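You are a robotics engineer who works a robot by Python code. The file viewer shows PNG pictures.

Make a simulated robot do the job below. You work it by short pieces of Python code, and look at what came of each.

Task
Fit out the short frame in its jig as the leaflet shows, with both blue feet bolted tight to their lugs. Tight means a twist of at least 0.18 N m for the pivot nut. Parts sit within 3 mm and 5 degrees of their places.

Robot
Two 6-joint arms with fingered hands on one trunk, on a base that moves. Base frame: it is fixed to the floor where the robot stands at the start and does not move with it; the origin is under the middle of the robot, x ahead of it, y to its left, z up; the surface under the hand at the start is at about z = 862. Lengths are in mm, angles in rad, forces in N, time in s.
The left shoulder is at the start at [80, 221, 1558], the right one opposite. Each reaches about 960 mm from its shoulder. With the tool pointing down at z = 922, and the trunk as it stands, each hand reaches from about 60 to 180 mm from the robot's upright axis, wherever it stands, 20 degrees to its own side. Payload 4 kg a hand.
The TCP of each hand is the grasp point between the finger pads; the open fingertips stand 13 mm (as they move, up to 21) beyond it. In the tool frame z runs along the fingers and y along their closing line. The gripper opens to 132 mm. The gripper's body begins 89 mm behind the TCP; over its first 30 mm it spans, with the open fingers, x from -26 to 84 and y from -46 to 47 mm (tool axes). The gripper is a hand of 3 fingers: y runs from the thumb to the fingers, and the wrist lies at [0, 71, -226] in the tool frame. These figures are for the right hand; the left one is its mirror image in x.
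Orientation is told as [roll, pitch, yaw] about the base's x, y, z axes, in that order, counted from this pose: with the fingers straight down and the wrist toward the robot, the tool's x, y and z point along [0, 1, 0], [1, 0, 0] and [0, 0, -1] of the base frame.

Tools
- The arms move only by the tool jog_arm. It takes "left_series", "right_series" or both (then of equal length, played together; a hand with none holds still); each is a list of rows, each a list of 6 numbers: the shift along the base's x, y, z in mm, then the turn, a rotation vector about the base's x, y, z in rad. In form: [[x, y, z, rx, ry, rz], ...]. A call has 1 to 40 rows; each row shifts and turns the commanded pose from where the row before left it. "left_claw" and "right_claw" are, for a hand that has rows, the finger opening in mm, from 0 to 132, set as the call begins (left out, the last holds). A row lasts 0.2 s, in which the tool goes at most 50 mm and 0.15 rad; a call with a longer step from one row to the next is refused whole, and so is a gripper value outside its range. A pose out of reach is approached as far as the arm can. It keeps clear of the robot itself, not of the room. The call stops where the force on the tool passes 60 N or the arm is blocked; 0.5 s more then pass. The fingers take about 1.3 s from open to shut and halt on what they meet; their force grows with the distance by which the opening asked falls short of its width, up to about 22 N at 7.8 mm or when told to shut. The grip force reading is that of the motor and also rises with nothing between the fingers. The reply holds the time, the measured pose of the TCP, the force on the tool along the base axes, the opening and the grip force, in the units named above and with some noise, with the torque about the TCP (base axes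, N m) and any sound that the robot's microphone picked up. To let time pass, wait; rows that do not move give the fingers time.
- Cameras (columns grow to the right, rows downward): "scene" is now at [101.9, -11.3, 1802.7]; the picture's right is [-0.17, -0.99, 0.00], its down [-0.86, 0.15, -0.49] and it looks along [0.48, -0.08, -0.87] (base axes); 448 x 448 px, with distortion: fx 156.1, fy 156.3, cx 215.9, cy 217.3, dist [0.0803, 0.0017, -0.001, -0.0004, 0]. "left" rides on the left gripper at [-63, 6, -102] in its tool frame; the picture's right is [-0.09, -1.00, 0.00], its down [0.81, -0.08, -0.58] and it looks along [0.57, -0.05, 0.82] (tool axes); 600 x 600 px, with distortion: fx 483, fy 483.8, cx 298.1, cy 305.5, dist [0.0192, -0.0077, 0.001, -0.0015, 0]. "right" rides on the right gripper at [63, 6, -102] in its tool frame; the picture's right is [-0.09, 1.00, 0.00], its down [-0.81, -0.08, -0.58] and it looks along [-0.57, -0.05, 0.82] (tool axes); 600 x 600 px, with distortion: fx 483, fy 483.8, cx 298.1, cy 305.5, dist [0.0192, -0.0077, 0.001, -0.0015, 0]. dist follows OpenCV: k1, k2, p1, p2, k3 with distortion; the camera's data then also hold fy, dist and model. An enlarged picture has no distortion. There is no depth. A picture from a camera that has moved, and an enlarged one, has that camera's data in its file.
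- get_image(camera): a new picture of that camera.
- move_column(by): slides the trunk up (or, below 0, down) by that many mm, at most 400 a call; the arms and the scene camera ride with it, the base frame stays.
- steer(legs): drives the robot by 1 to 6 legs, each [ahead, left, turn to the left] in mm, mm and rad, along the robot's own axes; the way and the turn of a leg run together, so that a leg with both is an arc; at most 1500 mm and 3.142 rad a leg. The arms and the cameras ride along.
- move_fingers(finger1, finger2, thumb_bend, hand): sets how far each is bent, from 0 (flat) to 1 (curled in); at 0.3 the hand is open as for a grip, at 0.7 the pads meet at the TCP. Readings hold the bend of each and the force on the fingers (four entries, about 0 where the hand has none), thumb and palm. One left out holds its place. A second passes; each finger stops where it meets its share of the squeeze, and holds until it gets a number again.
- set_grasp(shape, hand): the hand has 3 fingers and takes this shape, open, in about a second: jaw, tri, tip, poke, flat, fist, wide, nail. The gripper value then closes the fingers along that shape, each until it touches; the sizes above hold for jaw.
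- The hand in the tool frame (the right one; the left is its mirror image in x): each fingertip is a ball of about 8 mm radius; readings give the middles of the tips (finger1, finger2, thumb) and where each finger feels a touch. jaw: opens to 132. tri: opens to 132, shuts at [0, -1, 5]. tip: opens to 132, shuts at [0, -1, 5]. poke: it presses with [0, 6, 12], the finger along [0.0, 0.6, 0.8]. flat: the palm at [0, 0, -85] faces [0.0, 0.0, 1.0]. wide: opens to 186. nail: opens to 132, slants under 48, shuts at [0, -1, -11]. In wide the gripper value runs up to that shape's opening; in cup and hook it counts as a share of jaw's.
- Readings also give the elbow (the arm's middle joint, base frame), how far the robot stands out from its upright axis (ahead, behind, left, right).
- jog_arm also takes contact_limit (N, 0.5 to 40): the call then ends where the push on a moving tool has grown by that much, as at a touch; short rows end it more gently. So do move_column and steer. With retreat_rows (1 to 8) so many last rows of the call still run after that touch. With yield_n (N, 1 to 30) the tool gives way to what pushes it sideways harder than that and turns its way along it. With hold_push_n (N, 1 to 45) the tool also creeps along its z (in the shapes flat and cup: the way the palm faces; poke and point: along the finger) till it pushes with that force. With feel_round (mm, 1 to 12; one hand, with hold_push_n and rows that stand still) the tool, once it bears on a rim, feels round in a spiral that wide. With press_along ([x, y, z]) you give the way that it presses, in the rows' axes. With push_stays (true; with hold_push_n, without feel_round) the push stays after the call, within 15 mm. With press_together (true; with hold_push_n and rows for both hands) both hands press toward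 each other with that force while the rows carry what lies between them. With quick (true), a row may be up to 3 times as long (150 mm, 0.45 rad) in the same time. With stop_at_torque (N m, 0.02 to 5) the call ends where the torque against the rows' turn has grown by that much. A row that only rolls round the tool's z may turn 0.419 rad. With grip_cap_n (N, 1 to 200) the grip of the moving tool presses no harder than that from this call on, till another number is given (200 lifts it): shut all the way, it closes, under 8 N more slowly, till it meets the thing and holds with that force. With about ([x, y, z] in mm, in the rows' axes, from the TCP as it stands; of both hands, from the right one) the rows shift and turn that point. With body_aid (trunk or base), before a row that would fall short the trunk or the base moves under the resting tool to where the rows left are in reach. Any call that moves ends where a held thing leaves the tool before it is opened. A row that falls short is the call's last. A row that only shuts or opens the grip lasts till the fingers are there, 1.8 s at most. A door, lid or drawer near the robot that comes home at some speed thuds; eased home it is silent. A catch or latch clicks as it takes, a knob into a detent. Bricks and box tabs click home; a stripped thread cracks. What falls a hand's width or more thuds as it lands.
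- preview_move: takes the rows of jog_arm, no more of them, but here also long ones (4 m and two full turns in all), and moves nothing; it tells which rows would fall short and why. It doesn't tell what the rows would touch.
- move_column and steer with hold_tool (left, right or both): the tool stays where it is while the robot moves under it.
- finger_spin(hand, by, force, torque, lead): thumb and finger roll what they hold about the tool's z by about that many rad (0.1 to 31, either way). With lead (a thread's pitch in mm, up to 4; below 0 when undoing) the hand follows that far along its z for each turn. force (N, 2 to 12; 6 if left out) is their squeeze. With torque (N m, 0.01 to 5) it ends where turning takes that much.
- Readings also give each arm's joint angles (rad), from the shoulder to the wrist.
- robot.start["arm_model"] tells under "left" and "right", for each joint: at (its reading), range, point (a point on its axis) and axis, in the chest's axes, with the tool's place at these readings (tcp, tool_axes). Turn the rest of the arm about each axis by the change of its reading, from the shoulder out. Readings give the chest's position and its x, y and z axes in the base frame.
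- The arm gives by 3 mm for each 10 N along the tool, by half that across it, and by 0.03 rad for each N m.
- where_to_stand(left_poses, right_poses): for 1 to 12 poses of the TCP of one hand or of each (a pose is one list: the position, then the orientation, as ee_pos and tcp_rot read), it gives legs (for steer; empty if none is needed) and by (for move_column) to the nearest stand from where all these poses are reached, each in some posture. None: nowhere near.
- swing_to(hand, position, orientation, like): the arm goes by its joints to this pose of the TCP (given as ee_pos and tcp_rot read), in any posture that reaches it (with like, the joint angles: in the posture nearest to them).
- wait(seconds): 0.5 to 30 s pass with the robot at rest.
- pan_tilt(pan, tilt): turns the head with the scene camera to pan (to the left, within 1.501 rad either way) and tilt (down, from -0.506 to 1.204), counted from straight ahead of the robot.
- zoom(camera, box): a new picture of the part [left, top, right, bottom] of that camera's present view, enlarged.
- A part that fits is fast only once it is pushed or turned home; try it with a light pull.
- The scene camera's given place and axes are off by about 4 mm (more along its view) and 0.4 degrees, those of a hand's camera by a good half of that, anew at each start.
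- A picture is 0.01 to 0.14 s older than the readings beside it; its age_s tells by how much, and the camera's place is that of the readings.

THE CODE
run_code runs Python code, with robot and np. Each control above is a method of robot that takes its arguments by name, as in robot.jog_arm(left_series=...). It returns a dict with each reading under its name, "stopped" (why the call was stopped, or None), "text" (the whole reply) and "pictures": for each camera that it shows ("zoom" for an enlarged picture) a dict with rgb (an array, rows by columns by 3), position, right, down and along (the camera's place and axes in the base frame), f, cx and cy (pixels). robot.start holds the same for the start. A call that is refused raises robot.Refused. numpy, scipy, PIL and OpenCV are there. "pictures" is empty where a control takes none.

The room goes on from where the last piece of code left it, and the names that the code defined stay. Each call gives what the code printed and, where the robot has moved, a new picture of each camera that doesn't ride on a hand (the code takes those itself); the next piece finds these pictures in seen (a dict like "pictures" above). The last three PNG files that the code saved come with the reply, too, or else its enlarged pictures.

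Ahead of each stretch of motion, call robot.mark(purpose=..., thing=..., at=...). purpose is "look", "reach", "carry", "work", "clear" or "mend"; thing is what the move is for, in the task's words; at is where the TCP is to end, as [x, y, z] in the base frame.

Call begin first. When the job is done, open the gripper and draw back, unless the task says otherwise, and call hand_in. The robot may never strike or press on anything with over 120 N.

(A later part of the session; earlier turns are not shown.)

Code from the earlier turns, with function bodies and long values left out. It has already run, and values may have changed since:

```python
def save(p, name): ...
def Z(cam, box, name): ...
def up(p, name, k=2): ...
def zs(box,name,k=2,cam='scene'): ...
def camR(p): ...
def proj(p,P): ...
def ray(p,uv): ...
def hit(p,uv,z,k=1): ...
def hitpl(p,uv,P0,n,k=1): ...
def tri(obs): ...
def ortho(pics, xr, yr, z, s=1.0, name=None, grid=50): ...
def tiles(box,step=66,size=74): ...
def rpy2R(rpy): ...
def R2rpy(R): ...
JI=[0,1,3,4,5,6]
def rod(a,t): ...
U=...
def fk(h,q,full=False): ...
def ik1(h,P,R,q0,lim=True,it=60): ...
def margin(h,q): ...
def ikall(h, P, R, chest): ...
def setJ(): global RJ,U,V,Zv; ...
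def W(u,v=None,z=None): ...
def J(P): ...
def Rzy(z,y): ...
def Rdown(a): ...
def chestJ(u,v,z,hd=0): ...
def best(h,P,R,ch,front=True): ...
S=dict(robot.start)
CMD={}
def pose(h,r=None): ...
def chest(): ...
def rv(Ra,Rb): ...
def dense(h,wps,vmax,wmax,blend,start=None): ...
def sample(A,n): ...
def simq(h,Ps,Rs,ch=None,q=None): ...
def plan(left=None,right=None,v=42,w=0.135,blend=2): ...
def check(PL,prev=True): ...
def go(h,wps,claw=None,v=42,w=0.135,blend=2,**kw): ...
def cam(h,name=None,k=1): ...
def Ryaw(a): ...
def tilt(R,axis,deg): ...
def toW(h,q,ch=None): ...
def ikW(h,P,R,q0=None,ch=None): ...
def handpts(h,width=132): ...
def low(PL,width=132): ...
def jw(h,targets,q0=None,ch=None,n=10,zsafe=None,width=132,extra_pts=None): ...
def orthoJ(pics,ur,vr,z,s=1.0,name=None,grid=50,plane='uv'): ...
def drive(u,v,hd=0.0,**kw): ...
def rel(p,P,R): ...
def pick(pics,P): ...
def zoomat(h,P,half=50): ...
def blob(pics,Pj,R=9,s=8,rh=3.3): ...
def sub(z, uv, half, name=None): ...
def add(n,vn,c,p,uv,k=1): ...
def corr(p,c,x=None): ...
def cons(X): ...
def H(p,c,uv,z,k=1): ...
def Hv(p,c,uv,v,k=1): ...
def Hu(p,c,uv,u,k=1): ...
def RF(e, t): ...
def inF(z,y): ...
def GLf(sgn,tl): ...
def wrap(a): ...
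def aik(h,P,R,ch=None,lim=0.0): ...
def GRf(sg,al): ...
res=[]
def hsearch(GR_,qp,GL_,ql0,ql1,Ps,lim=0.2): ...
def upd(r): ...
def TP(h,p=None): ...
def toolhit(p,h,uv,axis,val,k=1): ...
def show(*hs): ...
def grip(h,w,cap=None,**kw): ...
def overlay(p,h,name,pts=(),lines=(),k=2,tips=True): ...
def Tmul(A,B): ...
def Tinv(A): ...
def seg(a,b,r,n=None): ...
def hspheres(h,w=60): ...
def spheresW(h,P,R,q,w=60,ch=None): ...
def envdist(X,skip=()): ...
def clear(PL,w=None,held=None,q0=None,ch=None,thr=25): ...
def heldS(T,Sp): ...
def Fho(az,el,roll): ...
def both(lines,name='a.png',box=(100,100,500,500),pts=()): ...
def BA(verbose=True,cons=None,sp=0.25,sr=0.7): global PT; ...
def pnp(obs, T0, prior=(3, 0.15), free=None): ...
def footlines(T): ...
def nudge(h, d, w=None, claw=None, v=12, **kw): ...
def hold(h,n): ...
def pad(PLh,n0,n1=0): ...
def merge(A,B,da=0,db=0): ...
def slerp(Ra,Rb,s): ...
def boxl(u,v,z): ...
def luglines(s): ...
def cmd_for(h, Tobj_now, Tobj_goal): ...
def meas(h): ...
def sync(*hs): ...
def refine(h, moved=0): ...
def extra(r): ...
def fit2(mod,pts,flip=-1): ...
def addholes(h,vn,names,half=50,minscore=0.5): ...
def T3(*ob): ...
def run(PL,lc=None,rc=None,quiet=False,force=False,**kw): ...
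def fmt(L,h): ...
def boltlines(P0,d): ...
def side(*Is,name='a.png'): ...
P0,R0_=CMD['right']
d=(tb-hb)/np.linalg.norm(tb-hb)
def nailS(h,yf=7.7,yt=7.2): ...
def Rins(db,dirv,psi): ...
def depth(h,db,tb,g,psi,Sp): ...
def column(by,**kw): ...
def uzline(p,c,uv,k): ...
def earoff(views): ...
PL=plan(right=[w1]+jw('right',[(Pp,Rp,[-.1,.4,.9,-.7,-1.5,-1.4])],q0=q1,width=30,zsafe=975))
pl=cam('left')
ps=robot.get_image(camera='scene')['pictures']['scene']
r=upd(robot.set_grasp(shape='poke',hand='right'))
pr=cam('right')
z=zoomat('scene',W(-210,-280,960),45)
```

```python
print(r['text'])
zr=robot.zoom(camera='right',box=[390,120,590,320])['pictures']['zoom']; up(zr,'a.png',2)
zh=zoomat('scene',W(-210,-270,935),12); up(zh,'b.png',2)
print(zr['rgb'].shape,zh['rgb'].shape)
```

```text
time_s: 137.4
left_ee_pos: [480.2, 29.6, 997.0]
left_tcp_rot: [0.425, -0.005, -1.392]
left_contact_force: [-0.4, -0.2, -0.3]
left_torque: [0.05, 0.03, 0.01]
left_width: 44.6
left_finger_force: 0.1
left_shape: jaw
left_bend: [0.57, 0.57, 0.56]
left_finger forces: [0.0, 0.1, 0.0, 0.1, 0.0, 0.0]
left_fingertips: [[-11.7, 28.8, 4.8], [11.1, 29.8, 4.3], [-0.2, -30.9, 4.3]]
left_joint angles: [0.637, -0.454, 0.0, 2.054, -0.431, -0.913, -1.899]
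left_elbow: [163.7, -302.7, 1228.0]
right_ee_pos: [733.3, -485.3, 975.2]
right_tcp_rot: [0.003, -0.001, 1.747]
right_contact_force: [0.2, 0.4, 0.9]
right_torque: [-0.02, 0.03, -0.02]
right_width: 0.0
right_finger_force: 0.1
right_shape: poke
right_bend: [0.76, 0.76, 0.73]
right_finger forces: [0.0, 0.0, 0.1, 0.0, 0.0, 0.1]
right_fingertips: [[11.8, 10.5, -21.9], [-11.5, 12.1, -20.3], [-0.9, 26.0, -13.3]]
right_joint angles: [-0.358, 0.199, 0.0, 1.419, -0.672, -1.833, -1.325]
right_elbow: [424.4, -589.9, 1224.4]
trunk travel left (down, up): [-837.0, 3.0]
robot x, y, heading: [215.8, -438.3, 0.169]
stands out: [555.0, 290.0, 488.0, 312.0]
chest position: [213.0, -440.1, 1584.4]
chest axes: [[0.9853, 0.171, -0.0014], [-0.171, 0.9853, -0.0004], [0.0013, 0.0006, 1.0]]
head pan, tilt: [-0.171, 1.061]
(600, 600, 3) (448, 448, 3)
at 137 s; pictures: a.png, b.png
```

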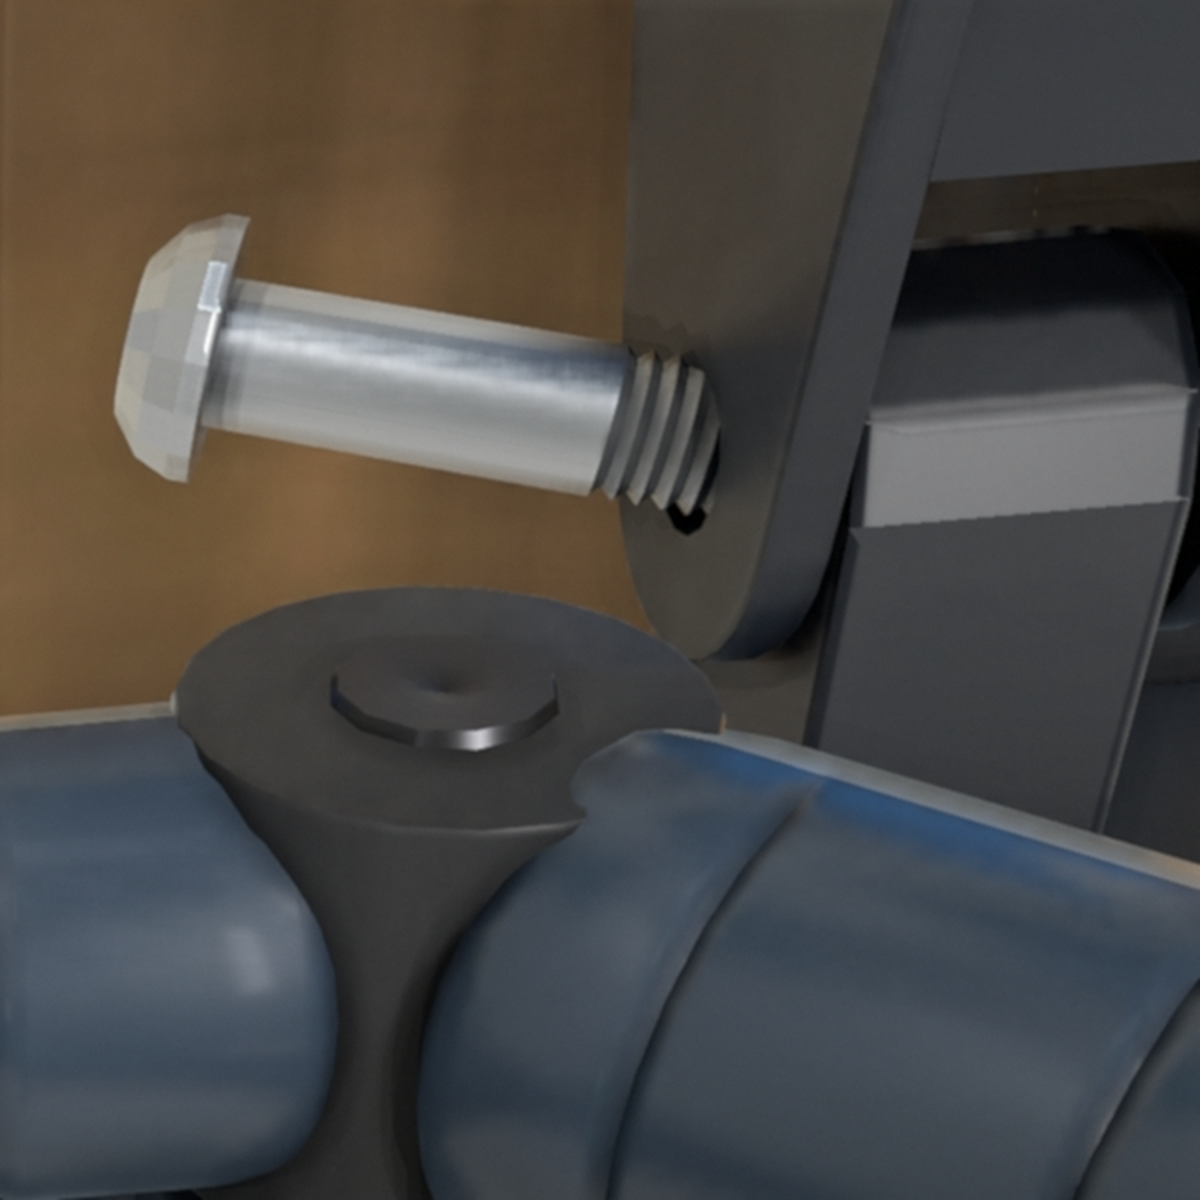

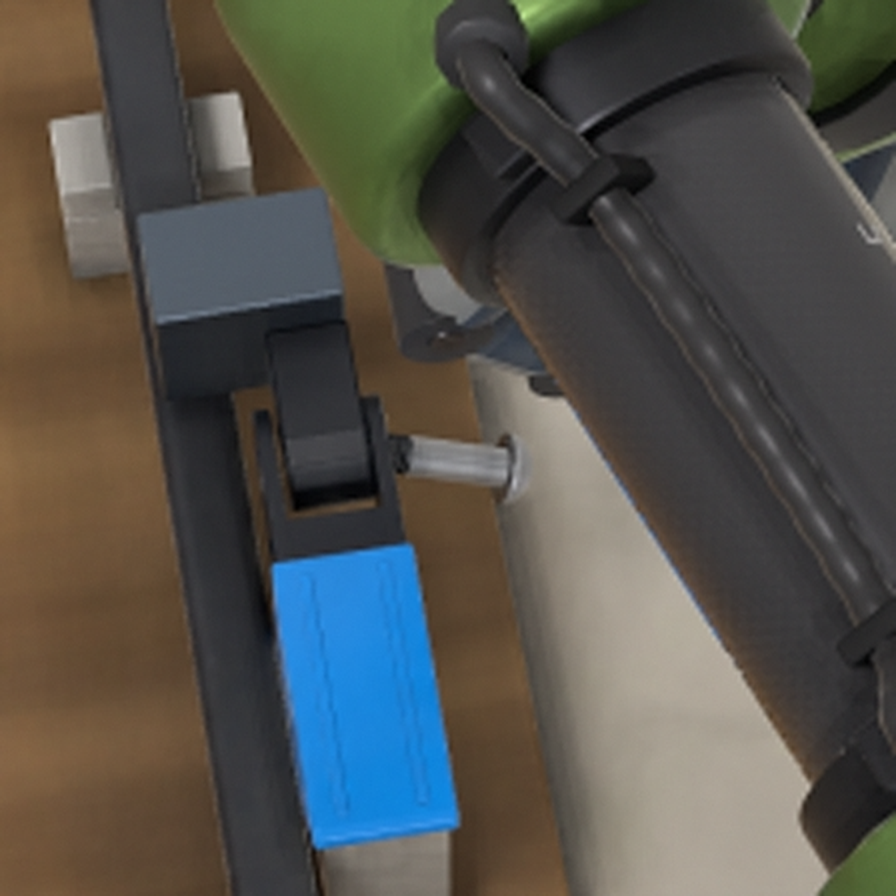

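```python
from scipy.optimize import least_squares
# features in the right camera (k=2): head rim ends, plain shank end edges
def ray(p,c,uv,k=2):
    q=corr(p,c); X=hit(q,uv,900,k); o=np.array(q['position']); d=X-o; return o,d/np.linalg.norm(d)
obs=[((249,217),0,7),((187,481),0,7),((628,348),19.5,3.9),((590,493),19.5,3.9),((237,280),0.3,3.9),((204,428),0.3,3.9)]
rs=[ray(zr,'right',uv) for uv,_,_ in obs]
oh,dh=ray(zh,'scene',(511,468)); oh2,dh2=ray(zh,'scene',(412,456))
def res(x):
    P0=W(*x[:3]); d=RJ@np.array([x[3],1,x[4]]); d/=np.linalg.norm(d); out=[]
    for (o,e),(uv,s,r_),sg in zip(rs,obs,[1,-1]*3):
        C=P0+d*s; n=np.cross(e,d); n/=np.linalg.norm(n); n*=np.sign(-n@U); m=np.cross(n,e)
        X=C+sg*r_*n-o; out+=[X@n/0.15,X@m/0.3]
    for o,e,s in((oh,dh,0),(oh2,dh2,19.5)):
        X=P0+d*s-o; X=X-e*(X@e); out+=list(X/1.5)
    # passes through the ear hole
    t=(-264.0-x[1]); out+=[(x[0]+x[3]*t+210.9)/0.6,(x[2]+x[4]*t-935.8)/0.6]
    return out
f=least_squares(res,[-214,-288,930,.14,.3]); print(f.x,np.round(f.fun,1))
P0=W(*f.x[:3]); d=RJ@np.array([f.x[3],1,f.x[4]]); d/=np.linalg.norm(d)
print('head top',J(P0-4.6*d),'tip',J(P0+32*d))
overlay(zr,'right','a.png',lines=boltlines(P0,d)+luglines(-1),k=2,tips=False)
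```

```text
Traceback (most recent call last):
  File "code113", line 6, in <module>
    rs=[ray(zr,'right',uv) for uv,_,_ in obs]
        ~~~^^^^^^^^^^^^^^^
  File "code113", line 4, in ray
    q=corr(p,c); X=hit(q,uv,900,k); o=np.array(q['position']); d=X-o; return o,d/np.linalg.norm(d)
                   ~~~^^^^^^^^^^^^
  File "code7", line 28, in hit
    d=ray(p,uv); o=np.asarray(p['position'],float); return o+d*(z-o[2])/d[2]
TypeError: ray() missing 1 required positional argument: 'uv'
at 137 s; pictures: none, as the robot has not moved
```

```python
import linecache
src=''.join(linecache.getlines('code7'))
i0=src.index('def ray(p,uv)'); i1=src.index('def hit(p,uv')
exec(src[i0:i1],globals())
def rayc(p,c,uv,k=2):
    q=corr(p,c); return np.array(q['position'],float),ray(q,(np.asarray(uv,float)+0.5)/k-0.5)
ob_=[((249,217),0,7),((187,481),0,7),((628,348),19.5,3.9),((590,493),19.5,3.9),((237,280),0.3,3.9),((204,428),0.3,3.9)]
rs_=[rayc(zr,'right',uv) for uv,_,_ in ob_]
oh,dh=rayc(zh,'scene',(511,468)); oh2,dh2=rayc(zh,'scene',(412,456))
def res_(x):
    P0=W(*x[:3]); d=RJ@np.array([x[3],1,x[4]]); d/=np.linalg.norm(d); out=[]
    for (o,e),(uv,s,r_),sg in zip(rs_,ob_,[1,-1]*3):
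        C=P0+d*s; n=np.cross(e,d); n/=np.linalg.norm(n); n*=np.sign(-n@U); m=np.cross(n,e)
        X=C+sg*r_*n-o; out+=[X@n/0.15,X@m/0.3]
    for o,e,s in((oh,dh,0),(oh2,dh2,19.5)):
        X=P0+d*s-o; X=X-e*(X@e); out+=list(X/1.5)
    t=(-264.0-x[1]); out+=[(x[0]+x[3]*t+210.9)/0.6,(x[2]+x[4]*t-935.8)/0.6]
    return out
f_=least_squares(res_,[-214,-288,930,.14,.3]); print(f_.x,np.round(f_.fun,1))
P0=W(*f_.x[:3]); d=RJ@np.array([f_.x[3],1,f_.x[4]]); d/=np.linalg.norm(d)
print('head top',J(P0-4.6*d),'tip',J(P0+32*d))
overlay(zr,'right','a.png',lines=boltlines(P0,d)+luglines(-1),k=2,tips=False)
```

```text
[-215.47 -288.29  926.93    0.16    0.36] [ 0.4 -0.5 -1.5 -0.3  1.3  1.1 -1.7  1.5  0.9 -1.   0.1 -0.6 -0.5  0.8 -0.3 -0.5  0.3 -0.2 -1.2 -0.3]
head top [-216.15 -292.57  925.39] tip [-210.78 -258.5   937.62]
at 137 s; pictures: a.png
```

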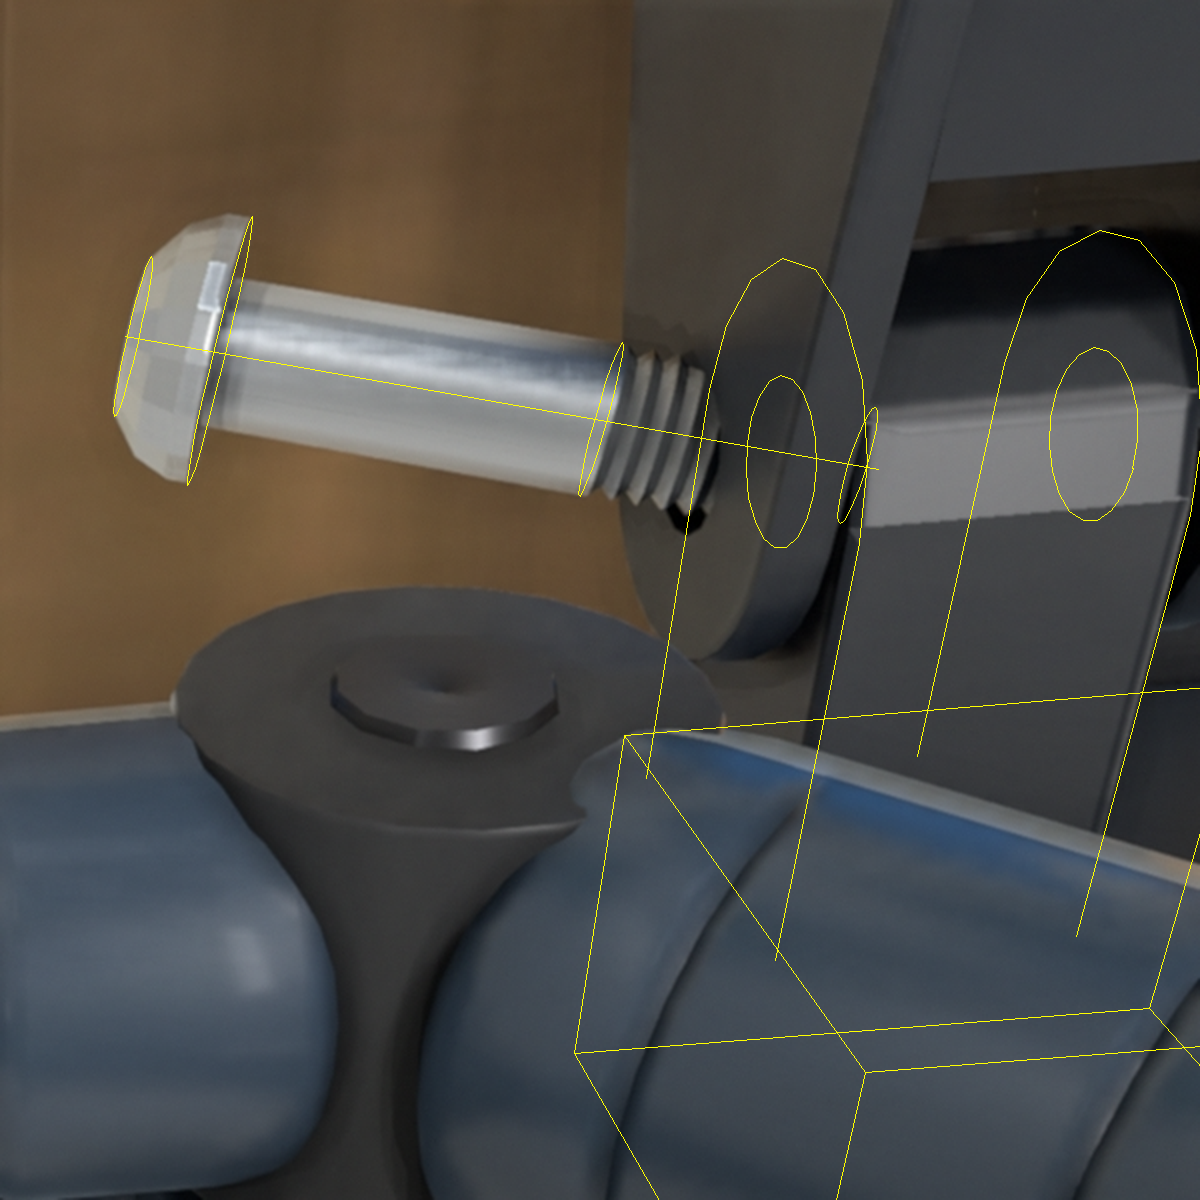

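```python
r=upd(robot.set_grasp(shape='jaw',hand='right')); print(S['right_fingertips'],S['right_bend'],S['right_width'])
Rp=tilt(Rdown(90),U,12)
tb_=np.array([0,-48.6,4.3])
def Pth(u,v,z,R=None,t=None): return W(u,v,z)-(Rp if R is None else R)@(tb_ if t is None else t)
PL=plan(right=[(Pth(-218,-308,962),Rp),(Pth(-218.3,-307,920.5),Rp)],v=30,blend=2)
check(PL); clear(PL,w={'right':80})
clear(PL,w={'right':132})
for i in range(len(PL['right'][1])):
    P,R=PL['right'][1][i],PL['right'][2][i]; print(J(P+R@tb_),J(P+R@np.array([12,47.5,4.5])))
```

```text
[[12.2, 67.7, 7.2], [-11.8, 67.6, 5.3], [0.3, -70.8, 5.3]] [0.33, 0.33, 0.31] 128.3
right 6 rows; end q [-0.41  0.22  1.29 -0.45 -1.7  -1.19] min margin 0.18@1 max err 0.000 dq 0.08
every row is in reach
right fingertips at the last pose, as now bent (base frame): [[691.0, -351.0, 942.0], [715.0, -348.0, 944.0], [727.0, -484.0, 915.0]]
right near: {'legR': (12, 6), 'boxR': (14, 2), 'lugR': (19, 1), 'footR': (17, 1), 'earR': (16, 1)}
arm-arm min 262 at row 5 of 6
right near: {'boxR': (9, 0), 'lugR': (14, 0), 'footR': (15, 0), 'earR': (13, 0)}
arm-arm min 262 at row 5 of 6
[-211.21 -378.77  970.68] [-223.34 -282.68  970.63]
[-211.9  -371.71  969.78] [-224.02 -275.64  971.76]
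[-213.89 -351.12  967.21] [-225.96 -255.35  975.03]
[-216.45 -324.51  961.93] [-228.47 -229.63  977.17]
[-217.92 -309.71  946.17] [-229.92 -215.55  965.38]
[-218.25 -307.17  927.54] [-230.25 -213.13  947.32]
[-218.3 -307.   920.5] [-230.3  -212.96  940.28]
at 138 s; pictures: scene
```

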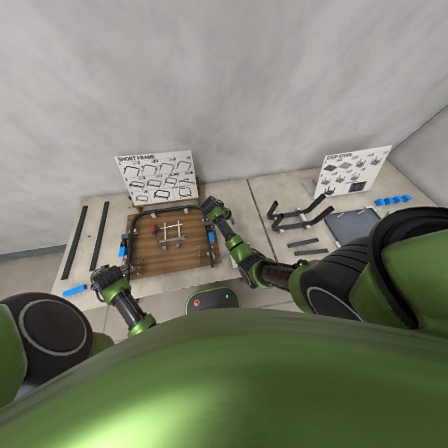

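```python
robot.mark(purpose='reach',thing='bolt',at=Pth(-218.3,-308,920.5).tolist())
PL=plan(right=[(Pth(-218,-310,962),Rp),(Pth(-218.3,-308,920.5),Rp)],v=24,blend=2)
r=run(PL,rc=80); print(S['right_fingertips'])
P,R=TP('right'); print('thumb',J(P+R@np.array(S['right_fingertips'][2])))
pr=cam('right'); overlay(pr,'right','a.png',lines=boltlines(P0,d)+luglines(-1),k=2)
```

```text
right J [-217.78 -261.65  934.34] err [ 0.52 -0.29 -0.47] rot err [ 0.09  0.06 -0.02] F [-0.43 -0.13 -0.2 ] T [-0.02  0.    0.01] w 81.5 g 0.0 [0.0, 0.1, 0.1, 0.0, 0.1, 0.0] q [-0.41  0.21  1.31 -0.45 -1.71 -1.19]
 t 140.3 stopped: None
[[12.4, 47.8, 4.4], [-11.9, 47.6, 4.5], [-0.4, -49.2, 5.4]]
thumb [-217.41 -308.63  918.76]
at 140 s; pictures: scene, a.png
```

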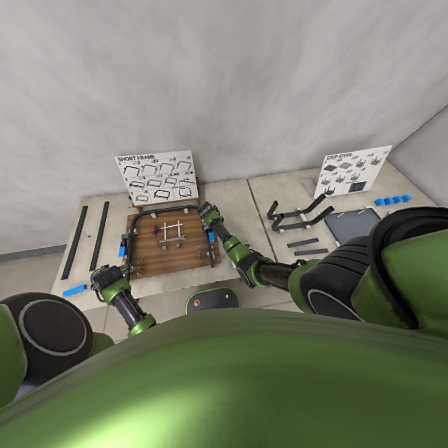

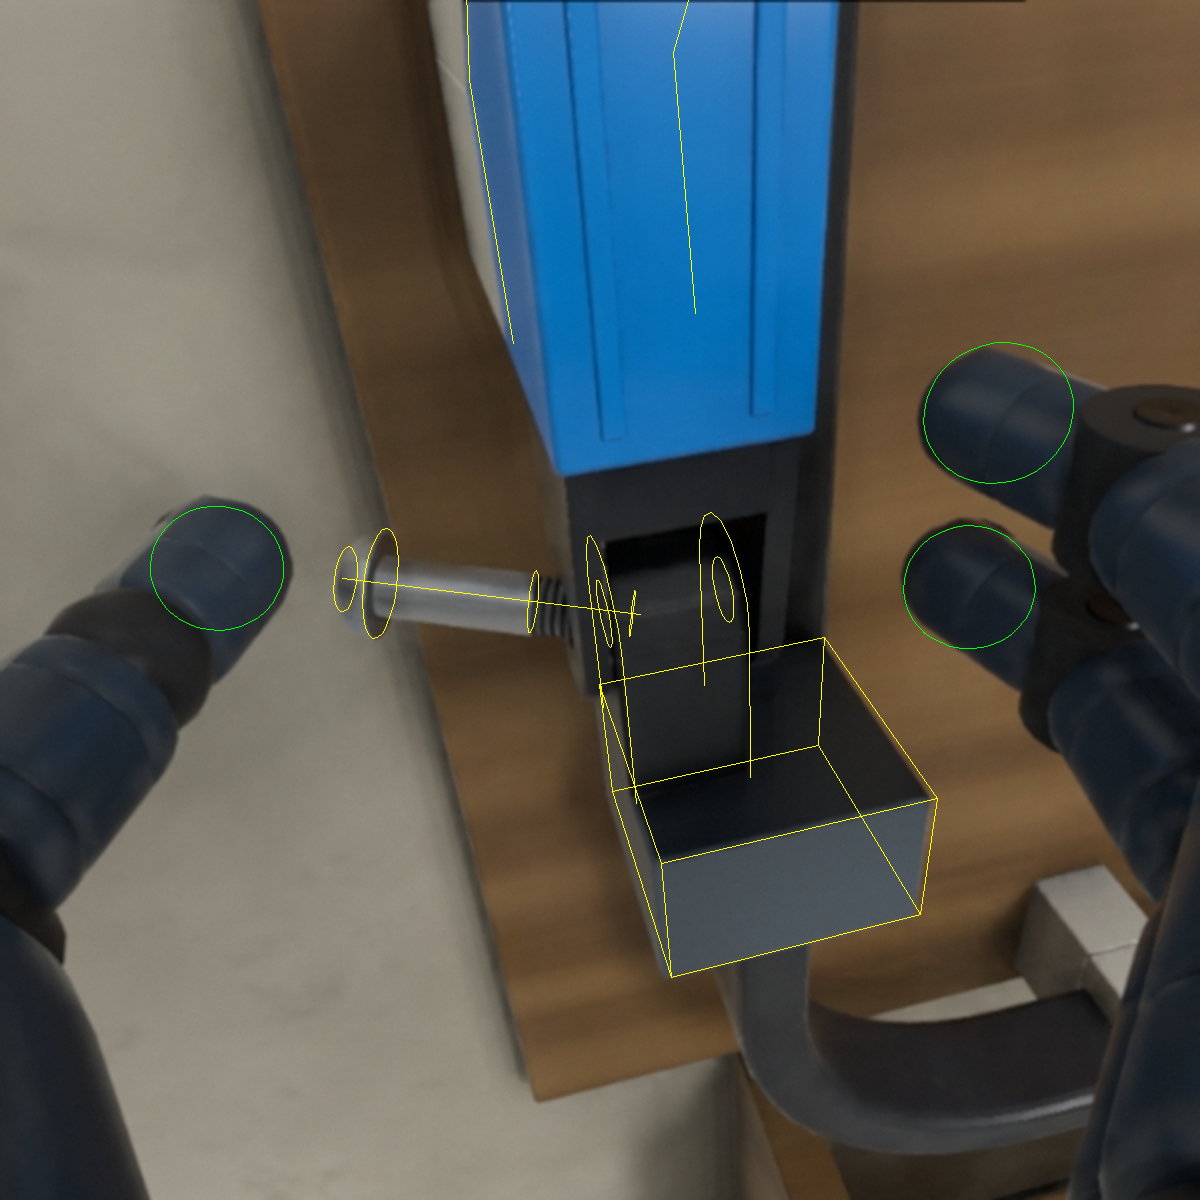

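```python
tb_=np.array([-0.2,-49.0,4.9])
robot.mark(purpose='work',thing='bolt',at=Pth(-210.9,-278,934.5).tolist())
wps=[(Pth(-217.6,-300.3,921.8),Rp),(Pth(-214.2,-299.8,928.2),Rp),(Pth(-211.0,-298.3,934.2),Rp),(Pth(-210.9,-294,934.6),Rp)]
r=go('right',wps,v=2.5,blend=0,contact_limit=6)
print(S['right_fingertips'],S.get('right_touch'))
P,R=TP('right'); print('thumb',J(P+R@np.array(S['right_fingertips'][2])))
pr=cam('right'); overlay(pr,'right','a.png',lines=boltlines(W(-210.9,-282,936),V)+luglines(-1),k=2)
```

```text
right J [-211.17 -247.59  949.35] err [-0.07 -0.5  -0.23] rot err [-0.16 -0.36  0.09] F [ 0.1  -0.02  0.5 ] T [-0.   -0.02  0.01] w 81.9 g 0.1 [0.1, 0.1, 0.1, 0.0, 0.1, 0.0] q [-0.43  0.24  1.32 -0.45 -1.75 -1.18]
 t 142.9 stopped: None
[[12.4, 47.8, 4.4], [-11.9, 47.6, 4.5], [-0.4, -49.2, 5.4]] [[7.1, 1.8, -6.7], [-4.4, 3.7, -9.3], [2.1, -2.5, -9.0]]
thumb [-210.6  -294.64  933.98]
at 143 s; pictures: scene, a.png
```

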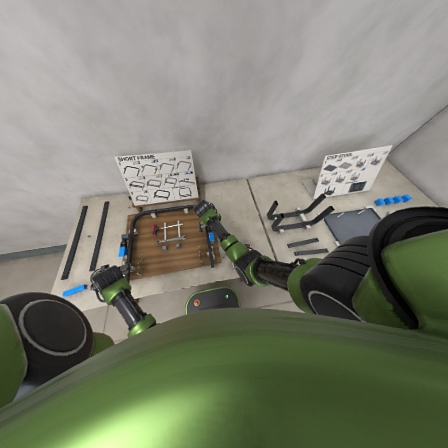

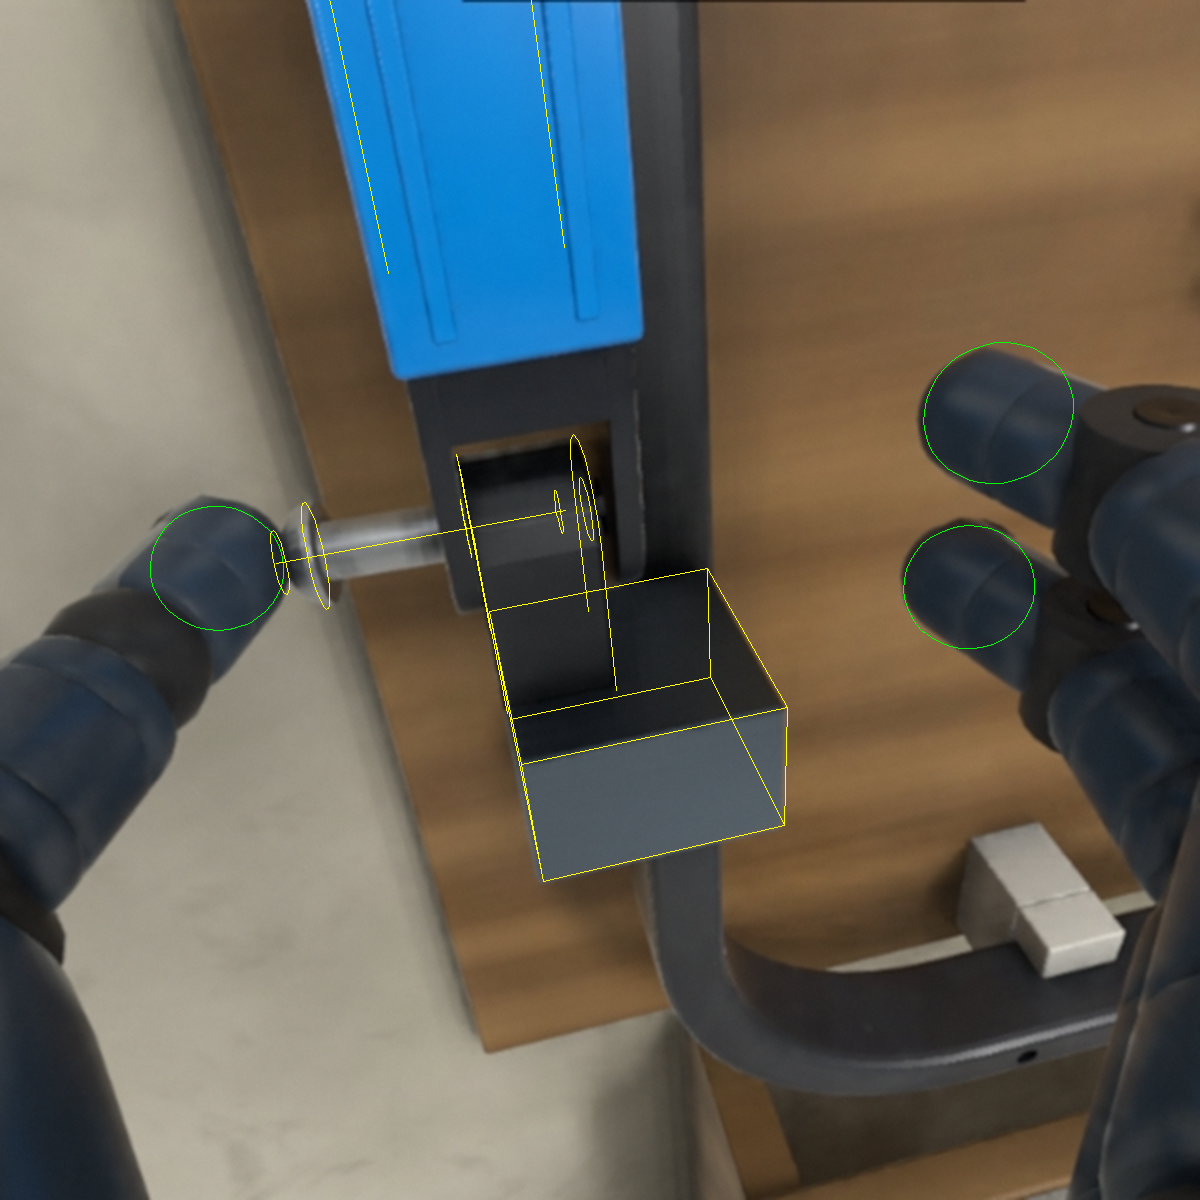

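```python
r=go('right',[(Pth(-210.7,-276.5,935.2),Rp)],v=2.5,blend=0,contact_limit=6)
print(S['right_fingertips'],S.get('right_touch'))
P,R=TP('right'); print('thumb',J(P+R@np.array(S['right_fingertips'][2])))
zr=robot.zoom(camera='right',box=[60,150,300,390])['pictures']['zoom']
overlay(zr,'right','a.png',lines=boltlines(W(-210.9,-265.4,936),V)+luglines(-1),k=2)
zh=zoomat('scene',W(-210,-250,935),12); up(zh,'b.png',2)
```

```text
right J [-210.96 -230.11  950.55] err [-0.06 -0.52  0.37] rot err [-0.14 -0.36  0.1 ] F [ 0.94 -1.59 -0.8 ] T [-0.   -0.01  0.02] w 81.1 g 0.0 [0.0, 0.0, 0.0, 0.0, 1.3, 0.0] q [-0.46  0.26  1.29 -0.45 -1.76 -1.15]
 t 145.1 stopped: None
[[12.4, 47.8, 4.4], [-11.9, 47.6, 4.5], [0.0, -51.1, 3.3]] [None, None, [1.3, -43.2, 5.3]]
thumb [-210.79 -279.44  936.82]
at 145 s; pictures: scene, a.png, b.png
```

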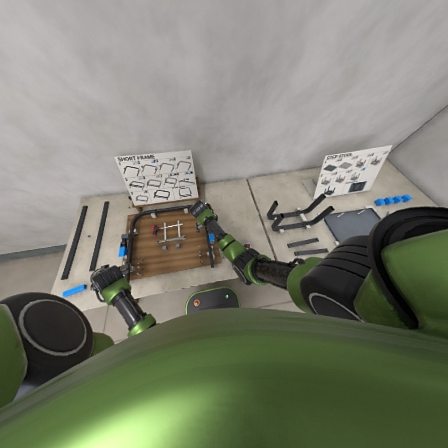

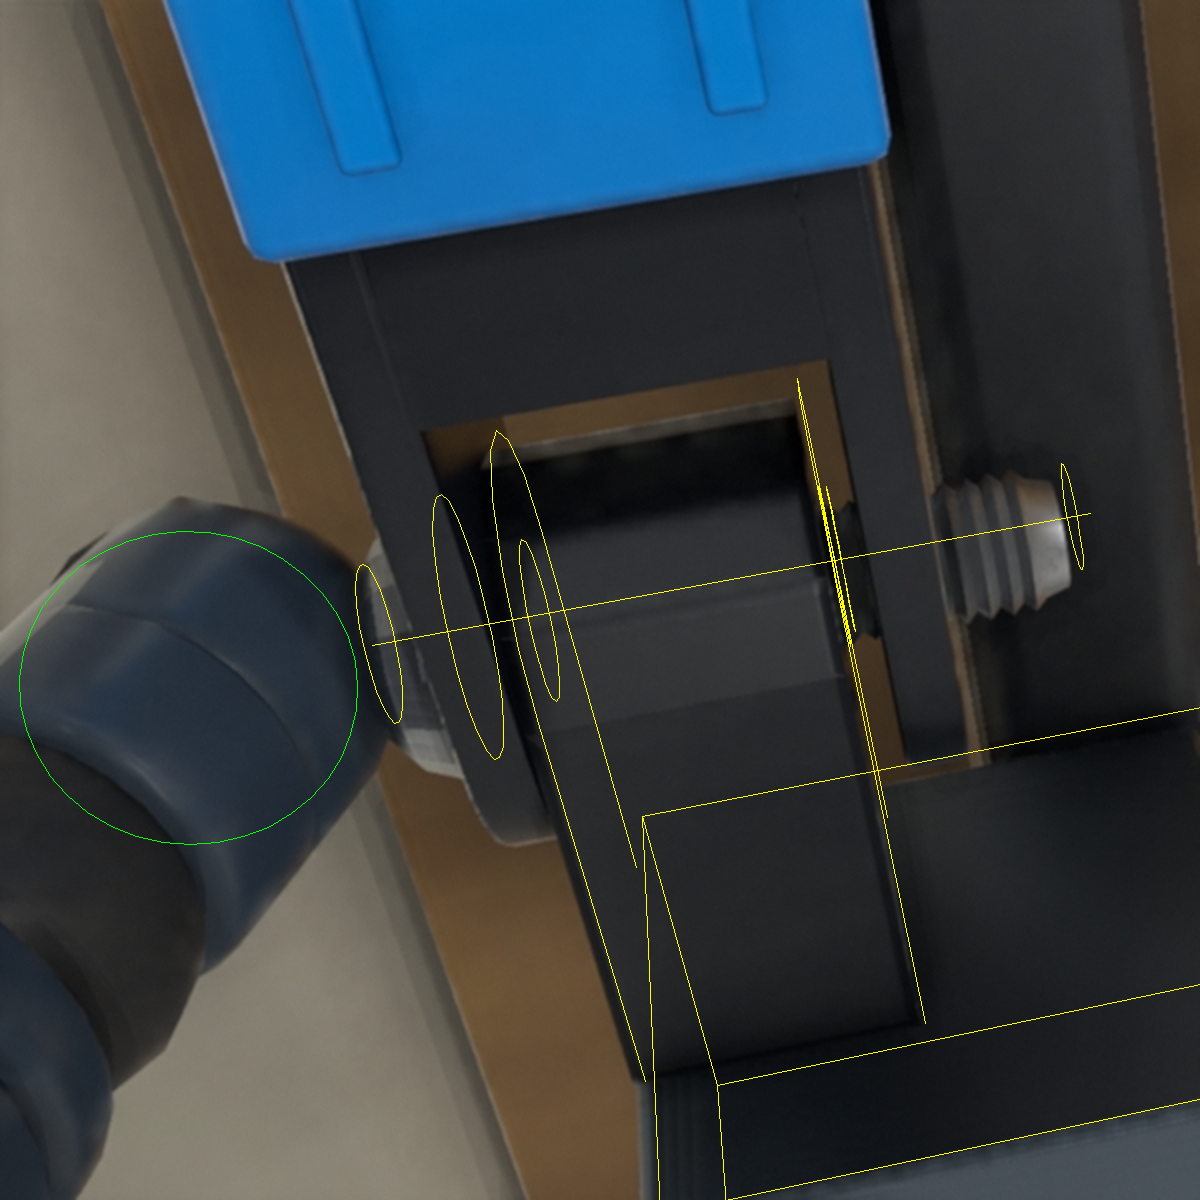

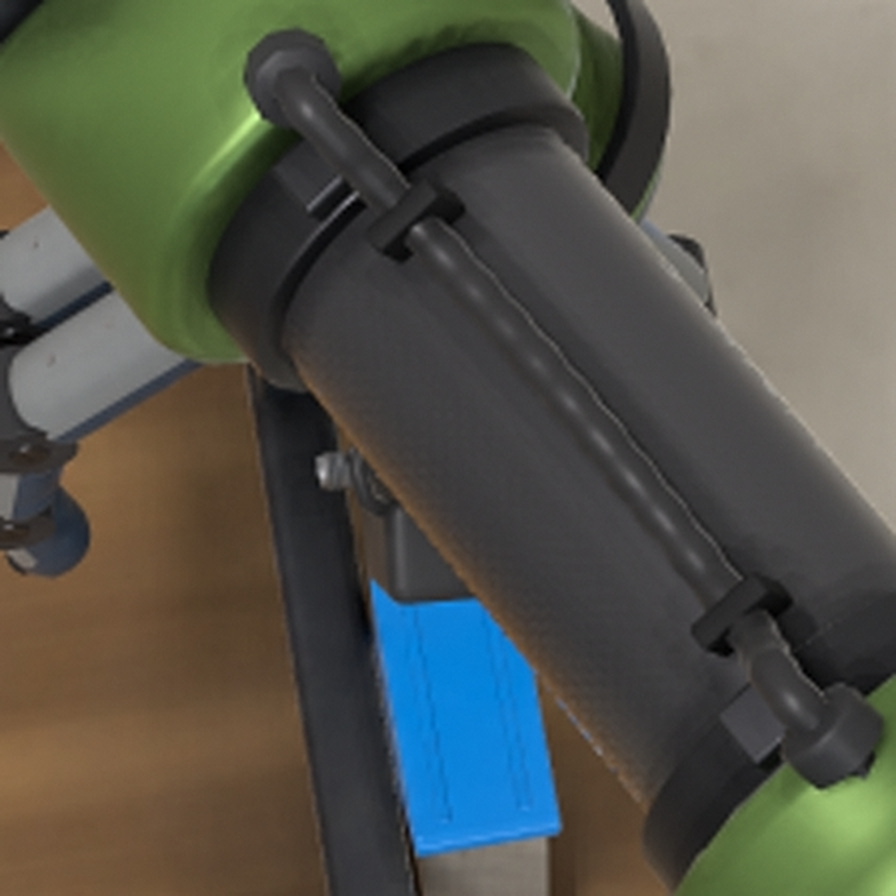

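```python
zb=zoomat('scene',W(-372,-315,857),12); up(zb,'a.png',2)
print(chest(), J(chest()[:3]))
b0=W(-360.6,-325,857); b1=W(-386,-304,854)
overlay(zb,'scene','a.png',lines=boltlines(b0,b1-b0),k=2)
for a in (10,17,25):
    for zz in (850,900):
        print(a,zz,[fmt('left',q) if False else np.round(q[JI],2).tolist()+[round(margin('left',q),2)] for q in aik('left',W(-365,-320,zz),Rdown(a))])
print({h:[j['range'] for j in robot.start['arm_model'][h]['joints']] if 'joints' in robot.start['arm_model'][h] else robot.start['arm_model'][h].keys() for h in ('left','right')})
```

```text
(212.9, -440.5, 1584.6, 0.169) [-715.68 -196.9  1584.6 ]
10 850 [[-0.76, 0.41, 0.71, -2.6, 1.58, -2.32, np.float64(0.27)], [-0.76, 0.41, 0.71, 0.55, -1.58, 0.82, np.float64(0.42)]]
10 900 [[-0.76, 0.32, 1.02, -2.58, 1.77, -2.21, np.float64(0.24)], [-0.76, 0.32, 1.02, 0.56, -1.77, 0.93, np.float64(0.24)]]
17 850 [[-0.75, 0.38, 0.77, -2.55, 1.55, -2.23, np.float64(0.31)], [-0.75, 0.38, 0.77, 0.59, -1.55, 0.91, np.float64(0.46)]]
17 900 [[-0.75, 0.29, 1.06, -2.54, 1.72, -2.11, np.float64(0.29)], [-0.75, 0.29, 1.06, 0.6, -1.72, 1.03, np.float64(0.29)]]
25 850 [[-0.74, 0.34, 0.82, -2.5, 1.49, -2.12, np.float64(0.36)], [-0.74, 0.34, 0.82, 0.64, -1.49, 1.02, np.float64(0.51)]]
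25 900 [[-0.74, 0.26, 1.1, -2.5, 1.65, -2.0, np.float64(0.36)], [-0.74, 0.26, 1.1, 0.64, -1.65, 1.14, np.float64(0.36)]]
{'left': dict_keys(['at', 'range', 'point', 'axis', 'slides', 'tcp', 'tool_axes']), 'right': dict_keys(['at', 'range', 'point', 'axis', 'slides', 'tcp', 'tool_axes'])}
at 145 s; pictures: a.png
```

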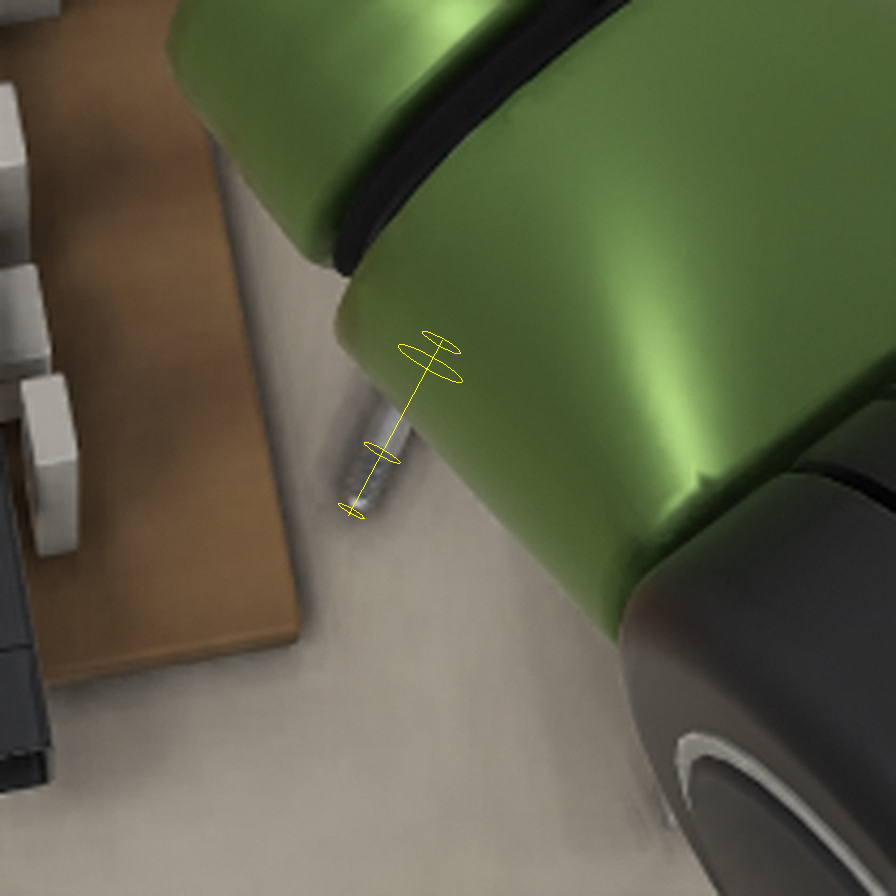

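```python
def boltgrasp(b0,b1,z):
    db=(b1-b0); ang=np.degrees(np.arctan2(db@V,db@U)); Rg=Rdown(ang-124.5); dh=db-Zv*db[2]; dh/=np.linalg.norm(dh)
    P=b0+7*dh-Rg@np.array([6,-0.5,0]); P[2]=z; return P,Rg
Pg,Rg=boltgrasp(b0,b1,900); print(J(Pg))
Pr,Rr_=CMD['right']
A=plan(right=[(Pr-V*12,Rr_),(Pr-V*30+Zv*45,Rr_),(W(-190,-430,1040),Rdown(90))],v=42,blend=2)
wl=jw('left',[(Pg+Zv*70,Rg,[-0.75,0.2,1.3,0.6,-1.9,1.1])],zsafe=975,width=20,n=12)+[(Pg,Rg)]
B=plan(left=wl,v=48,w=0.145,blend=2)
PL=merge(A,B); check(PL); clear(PL,w={'left':20})
for i in range(0,len(PL['left'][1]),2): print(i,J(PL['left'][1][i]),PL['left'][2][i][:,2]@RJ)
```

```text
[-363.87 -326.17  900.  ]
right 23 rows; end q [-0.14  0.2   1.59 -0.72 -1.83 -1.62] min margin 0.14@3 max err 0.000 dq 0.09
left 23 rows; end q [-0.76  0.31  1.03  0.6  -1.71  1.02] min margin 0.13@19 max err 0.000 dq 0.18
every row is in reach
left fingertips at the last pose, as now bent (base frame): [[613.0, -506.0, 896.0], [604.0, -484.0, 896.0], [554.0, -521.0, 897.0]]
right fingertips at the last pose, as now bent (base frame): [[751.0, -533.0, 1036.0], [775.0, -529.0, 1036.0], [780.0, -627.0, 1036.0]]
left near: {'boxR': (21, 15), 'tray': (5, 23), 'footR': (19, 17), 'earR': (24, 17)}
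right near: {'boxR': (20, 0), 'lugR': (5, 0), 'footR': (19, 0), 'earR': (1, 0), 'restR': (23, 0)}
arm-arm min -18 at row 20 of 23
0 [-372.41  220.18  995.9 ] [ 0.41 -0.   -0.91]
2 [-344.2   197.18  994.54] [ 0.48 -0.08 -0.87]
4 [-287.89  150.37  995.63] [ 0.6  -0.2  -0.78]
6 [-237.27   98.86  999.61] [ 0.68 -0.28 -0.68]
8 [-196.09   40.49 1003.12] [ 0.73 -0.33 -0.6 ]
10 [-166.33  -24.43 1005.61] [ 0.74 -0.35 -0.57]
12 [-153.91  -96.55 1004.63] [ 0.71 -0.34 -0.61]
14 [-164.09 -174.16 1002.12] [ 0.63 -0.32 -0.71]
16 [-203.35 -244.08  993.8 ] [ 0.48 -0.28 -0.83]
18 [-267.49 -295.21  982.42] [ 0.28 -0.19 -0.94]
20 [-341.83 -321.17  969.55] [ 0.06 -0.05 -1.  ]
22 [-363.87 -326.17  911.89] [ 0.  0. -1.]
at 145 s; pictures: scene
```

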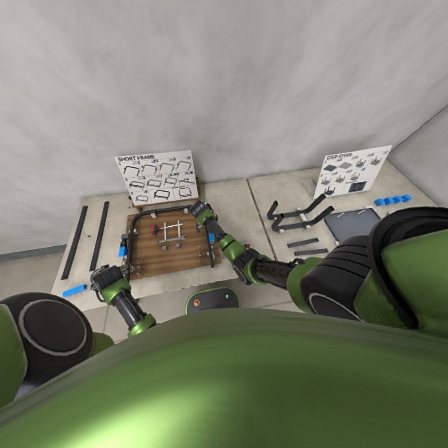

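```python
A=plan(right=[(Pr-V*12,Rr_),(Pr-V*30+Zv*45,Rr_),(W(-220,-540,1080),Rdown(90))],v=45,blend=2)
best_=None
for mid,a_,t_ in [((-270,-50,1000),-40,35),((-250,-50,1000),-40,40),((-280,-60,1000),-35,30),((-230,-50,1000),-40,45)]:
    Rm_=tilt(Rdown(a_),U*np.sin(np.radians(20))+V*np.cos(np.radians(20)),-t_)
    print(mid,a_,t_,[np.round(q[JI],2).tolist()+[round(float(margin('left',q)),2)] for q in aik('left',W(*mid),Rm_)])
Rm_=tilt(Rdown(-40),U*np.sin(np.radians(20))+V*np.cos(np.radians(20)),-35)
wl=jw('left',[(W(-270,-50,1000),Rm_,[-0.1,0,1.7,0,-1.6,-0.5]),(Pg+Zv*70,Rg,[-0.75,0.2,1.3,0.6,-1.9,1.1])],zsafe=975,width=20,n=8)+[(Pg+Zv*5,Rg)]
B=plan(left=wl,v=48,w=0.145,blend=2)
PL=merge(A,B); check(PL); clear(PL,w={'left':20})
for i in range(0,len(PL['left'][1]),2): print(i,J(PL['left'][1][i]),PL['left'][2][i][:,2]@RJ)
```

```text
(-270, -50, 1000) -40 35 [[-0.23, -0.22, 1.94, -0.23, -1.74, -0.43, 0.26]]
(-250, -50, 1000) -40 40 [[-0.21, -0.22, 1.91, -0.22, -1.63, -0.42, 0.37]]
(-280, -60, 1000) -35 30 [[-0.26, -0.18, 1.92, -0.19, -1.88, -0.34, 0.13]]
(-230, -50, 1000) -40 45 [[-0.19, -0.22, 1.88, -0.2, -1.52, -0.42, 0.49]]
right 20 rows; end q [ 0.12  0.14  1.79 -0.71 -1.77 -1.9 ] min margin 0.13@3 max err 0.000 dq 0.11
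left 20 rows; end q [-0.76  0.31  1.05  0.6  -1.73  1.03] min margin 0.12@16 max err 0.000 dq 0.23
every row is in reach
left fingertips at the last pose, as now bent (base frame): [[613.0, -506.0, 901.0], [604.0, -484.0, 901.0], [554.0, -521.0, 902.0]]
right fingertips at the last pose, as now bent (base frame): [[741.0, -646.0, 1075.0], [765.0, -642.0, 1075.0], [770.0, -741.0, 1076.0]]
left near: {'tray': (8, 20)}
right near: {'boxR': (20, 0), 'lugR': (5, 0), 'footR': (19, 0), 'earR': (1, 0), 'restR': (23, 0)}
arm-arm min 67 at row 17 of 20
0 [-372.41  220.18  995.9 ] [ 0.41 -0.   -0.91]
2 [-346.27  188.27  997.6 ] [ 0.46 -0.08 -0.88]
4 [-300.26  120.01  999.5 ] [ 0.54 -0.19 -0.82]
6 [-270.57   41.5  1000.88] [ 0.57 -0.24 -0.79]
8 [-264.08  -41.06 1001.07] [ 0.55 -0.21 -0.81]
10 [-241.26 -117.57 1001.81] [ 0.56 -0.22 -0.8 ]
12 [-234.35 -195.08 1001.43] [ 0.51 -0.21 -0.84]
14 [-258.85 -263.14  996.45] [ 0.38 -0.18 -0.91]
16 [-311.44 -307.09  982.85] [ 0.18 -0.09 -0.98]
18 [-360.76 -325.24  948.16] [ 0.01 -0.01 -1.  ]
20 [-363.87 -326.17  905.  ] [ 0.  0. -1.]
at 145 s; pictures: scene
```

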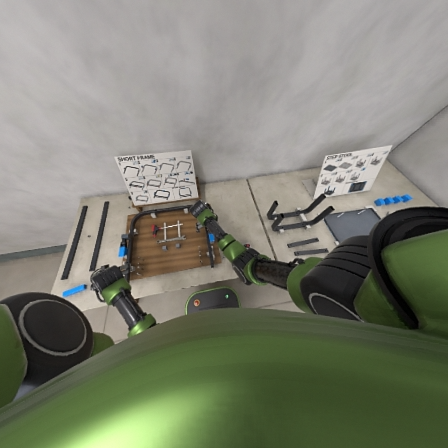

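```python
r=nudge('right',V*4,v=2,contact_limit=8)
r=upd(robot.set_grasp(shape='nail',hand='left')); extra(r)
Pr,Rr_=CMD['right']
A=plan(right=[(Pr-V*16,Rr_),(Pr-V*34+Zv*45,Rr_),(W(-220,-540,1080),Rdown(90))],v=45,blend=2)
B=plan(left=wl,v=48,w=0.145,blend=2)
PL=merge(A,B)
robot.mark(purpose='reach',thing='bolt',at=(Pg+Zv*5).tolist())
r=run(PL,lc=20)
print(S['left_fingertips'])
pl=cam('left'); overlay(pl,'left','a.png',lines=boltlines(b0,b1-b0),k=2)
zh=zoomat('scene',W(-210,-250,935),12); up(zh,'b.png',2)
```

```text
right J [-211.74 -228.13  951.02] err [-0.38 -2.37  0.89] rot err [-0.35 -0.24 -0.01] F [ 1.14 -5.07  0.9 ] T [-0.09 -0.03  0.02] w 82.3 g 0.0 [0.0, 0.0, 0.1, 0.0, 5.4, 0.1] q [-0.47  0.26  1.29 -0.45 -1.76 -1.14]
 t 146.3 stopped: None
right J [-220.31 -540.74 1080.98] err [-0.31 -0.74  0.98] rot err [ 0.3  -0.02  0.1 ] F [0.13 0.18 0.5 ] T [ 0.02 -0.    0.01] w 80.8 g 0.1 [0.0, 0.0, 0.0, 0.0, 0.0, 0.1] q [ 0.12  0.13  1.81 -0.7  -1.78 -1.91]
left J [-363.08 -326.08  905.44] err [0.79 0.1  0.44] rot err [0.18 0.24 0.05] F [ 0.05  0.3  -0.2 ] T [-0.01  0.    0.  ] w 19.8 g 0.0 [0.0, 0.0, 0.1, 0.1, 0.0, 0.0] q [-0.77  0.3   1.07  0.6  -1.73  1.04]
 t 152.4 stopped: None
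[[-12.0, 17.0, -11.3], [11.0, 18.5, -11.2], [-0.4, -18.5, -12.4]]
at 152 s; pictures: scene, a.png, b.png
```

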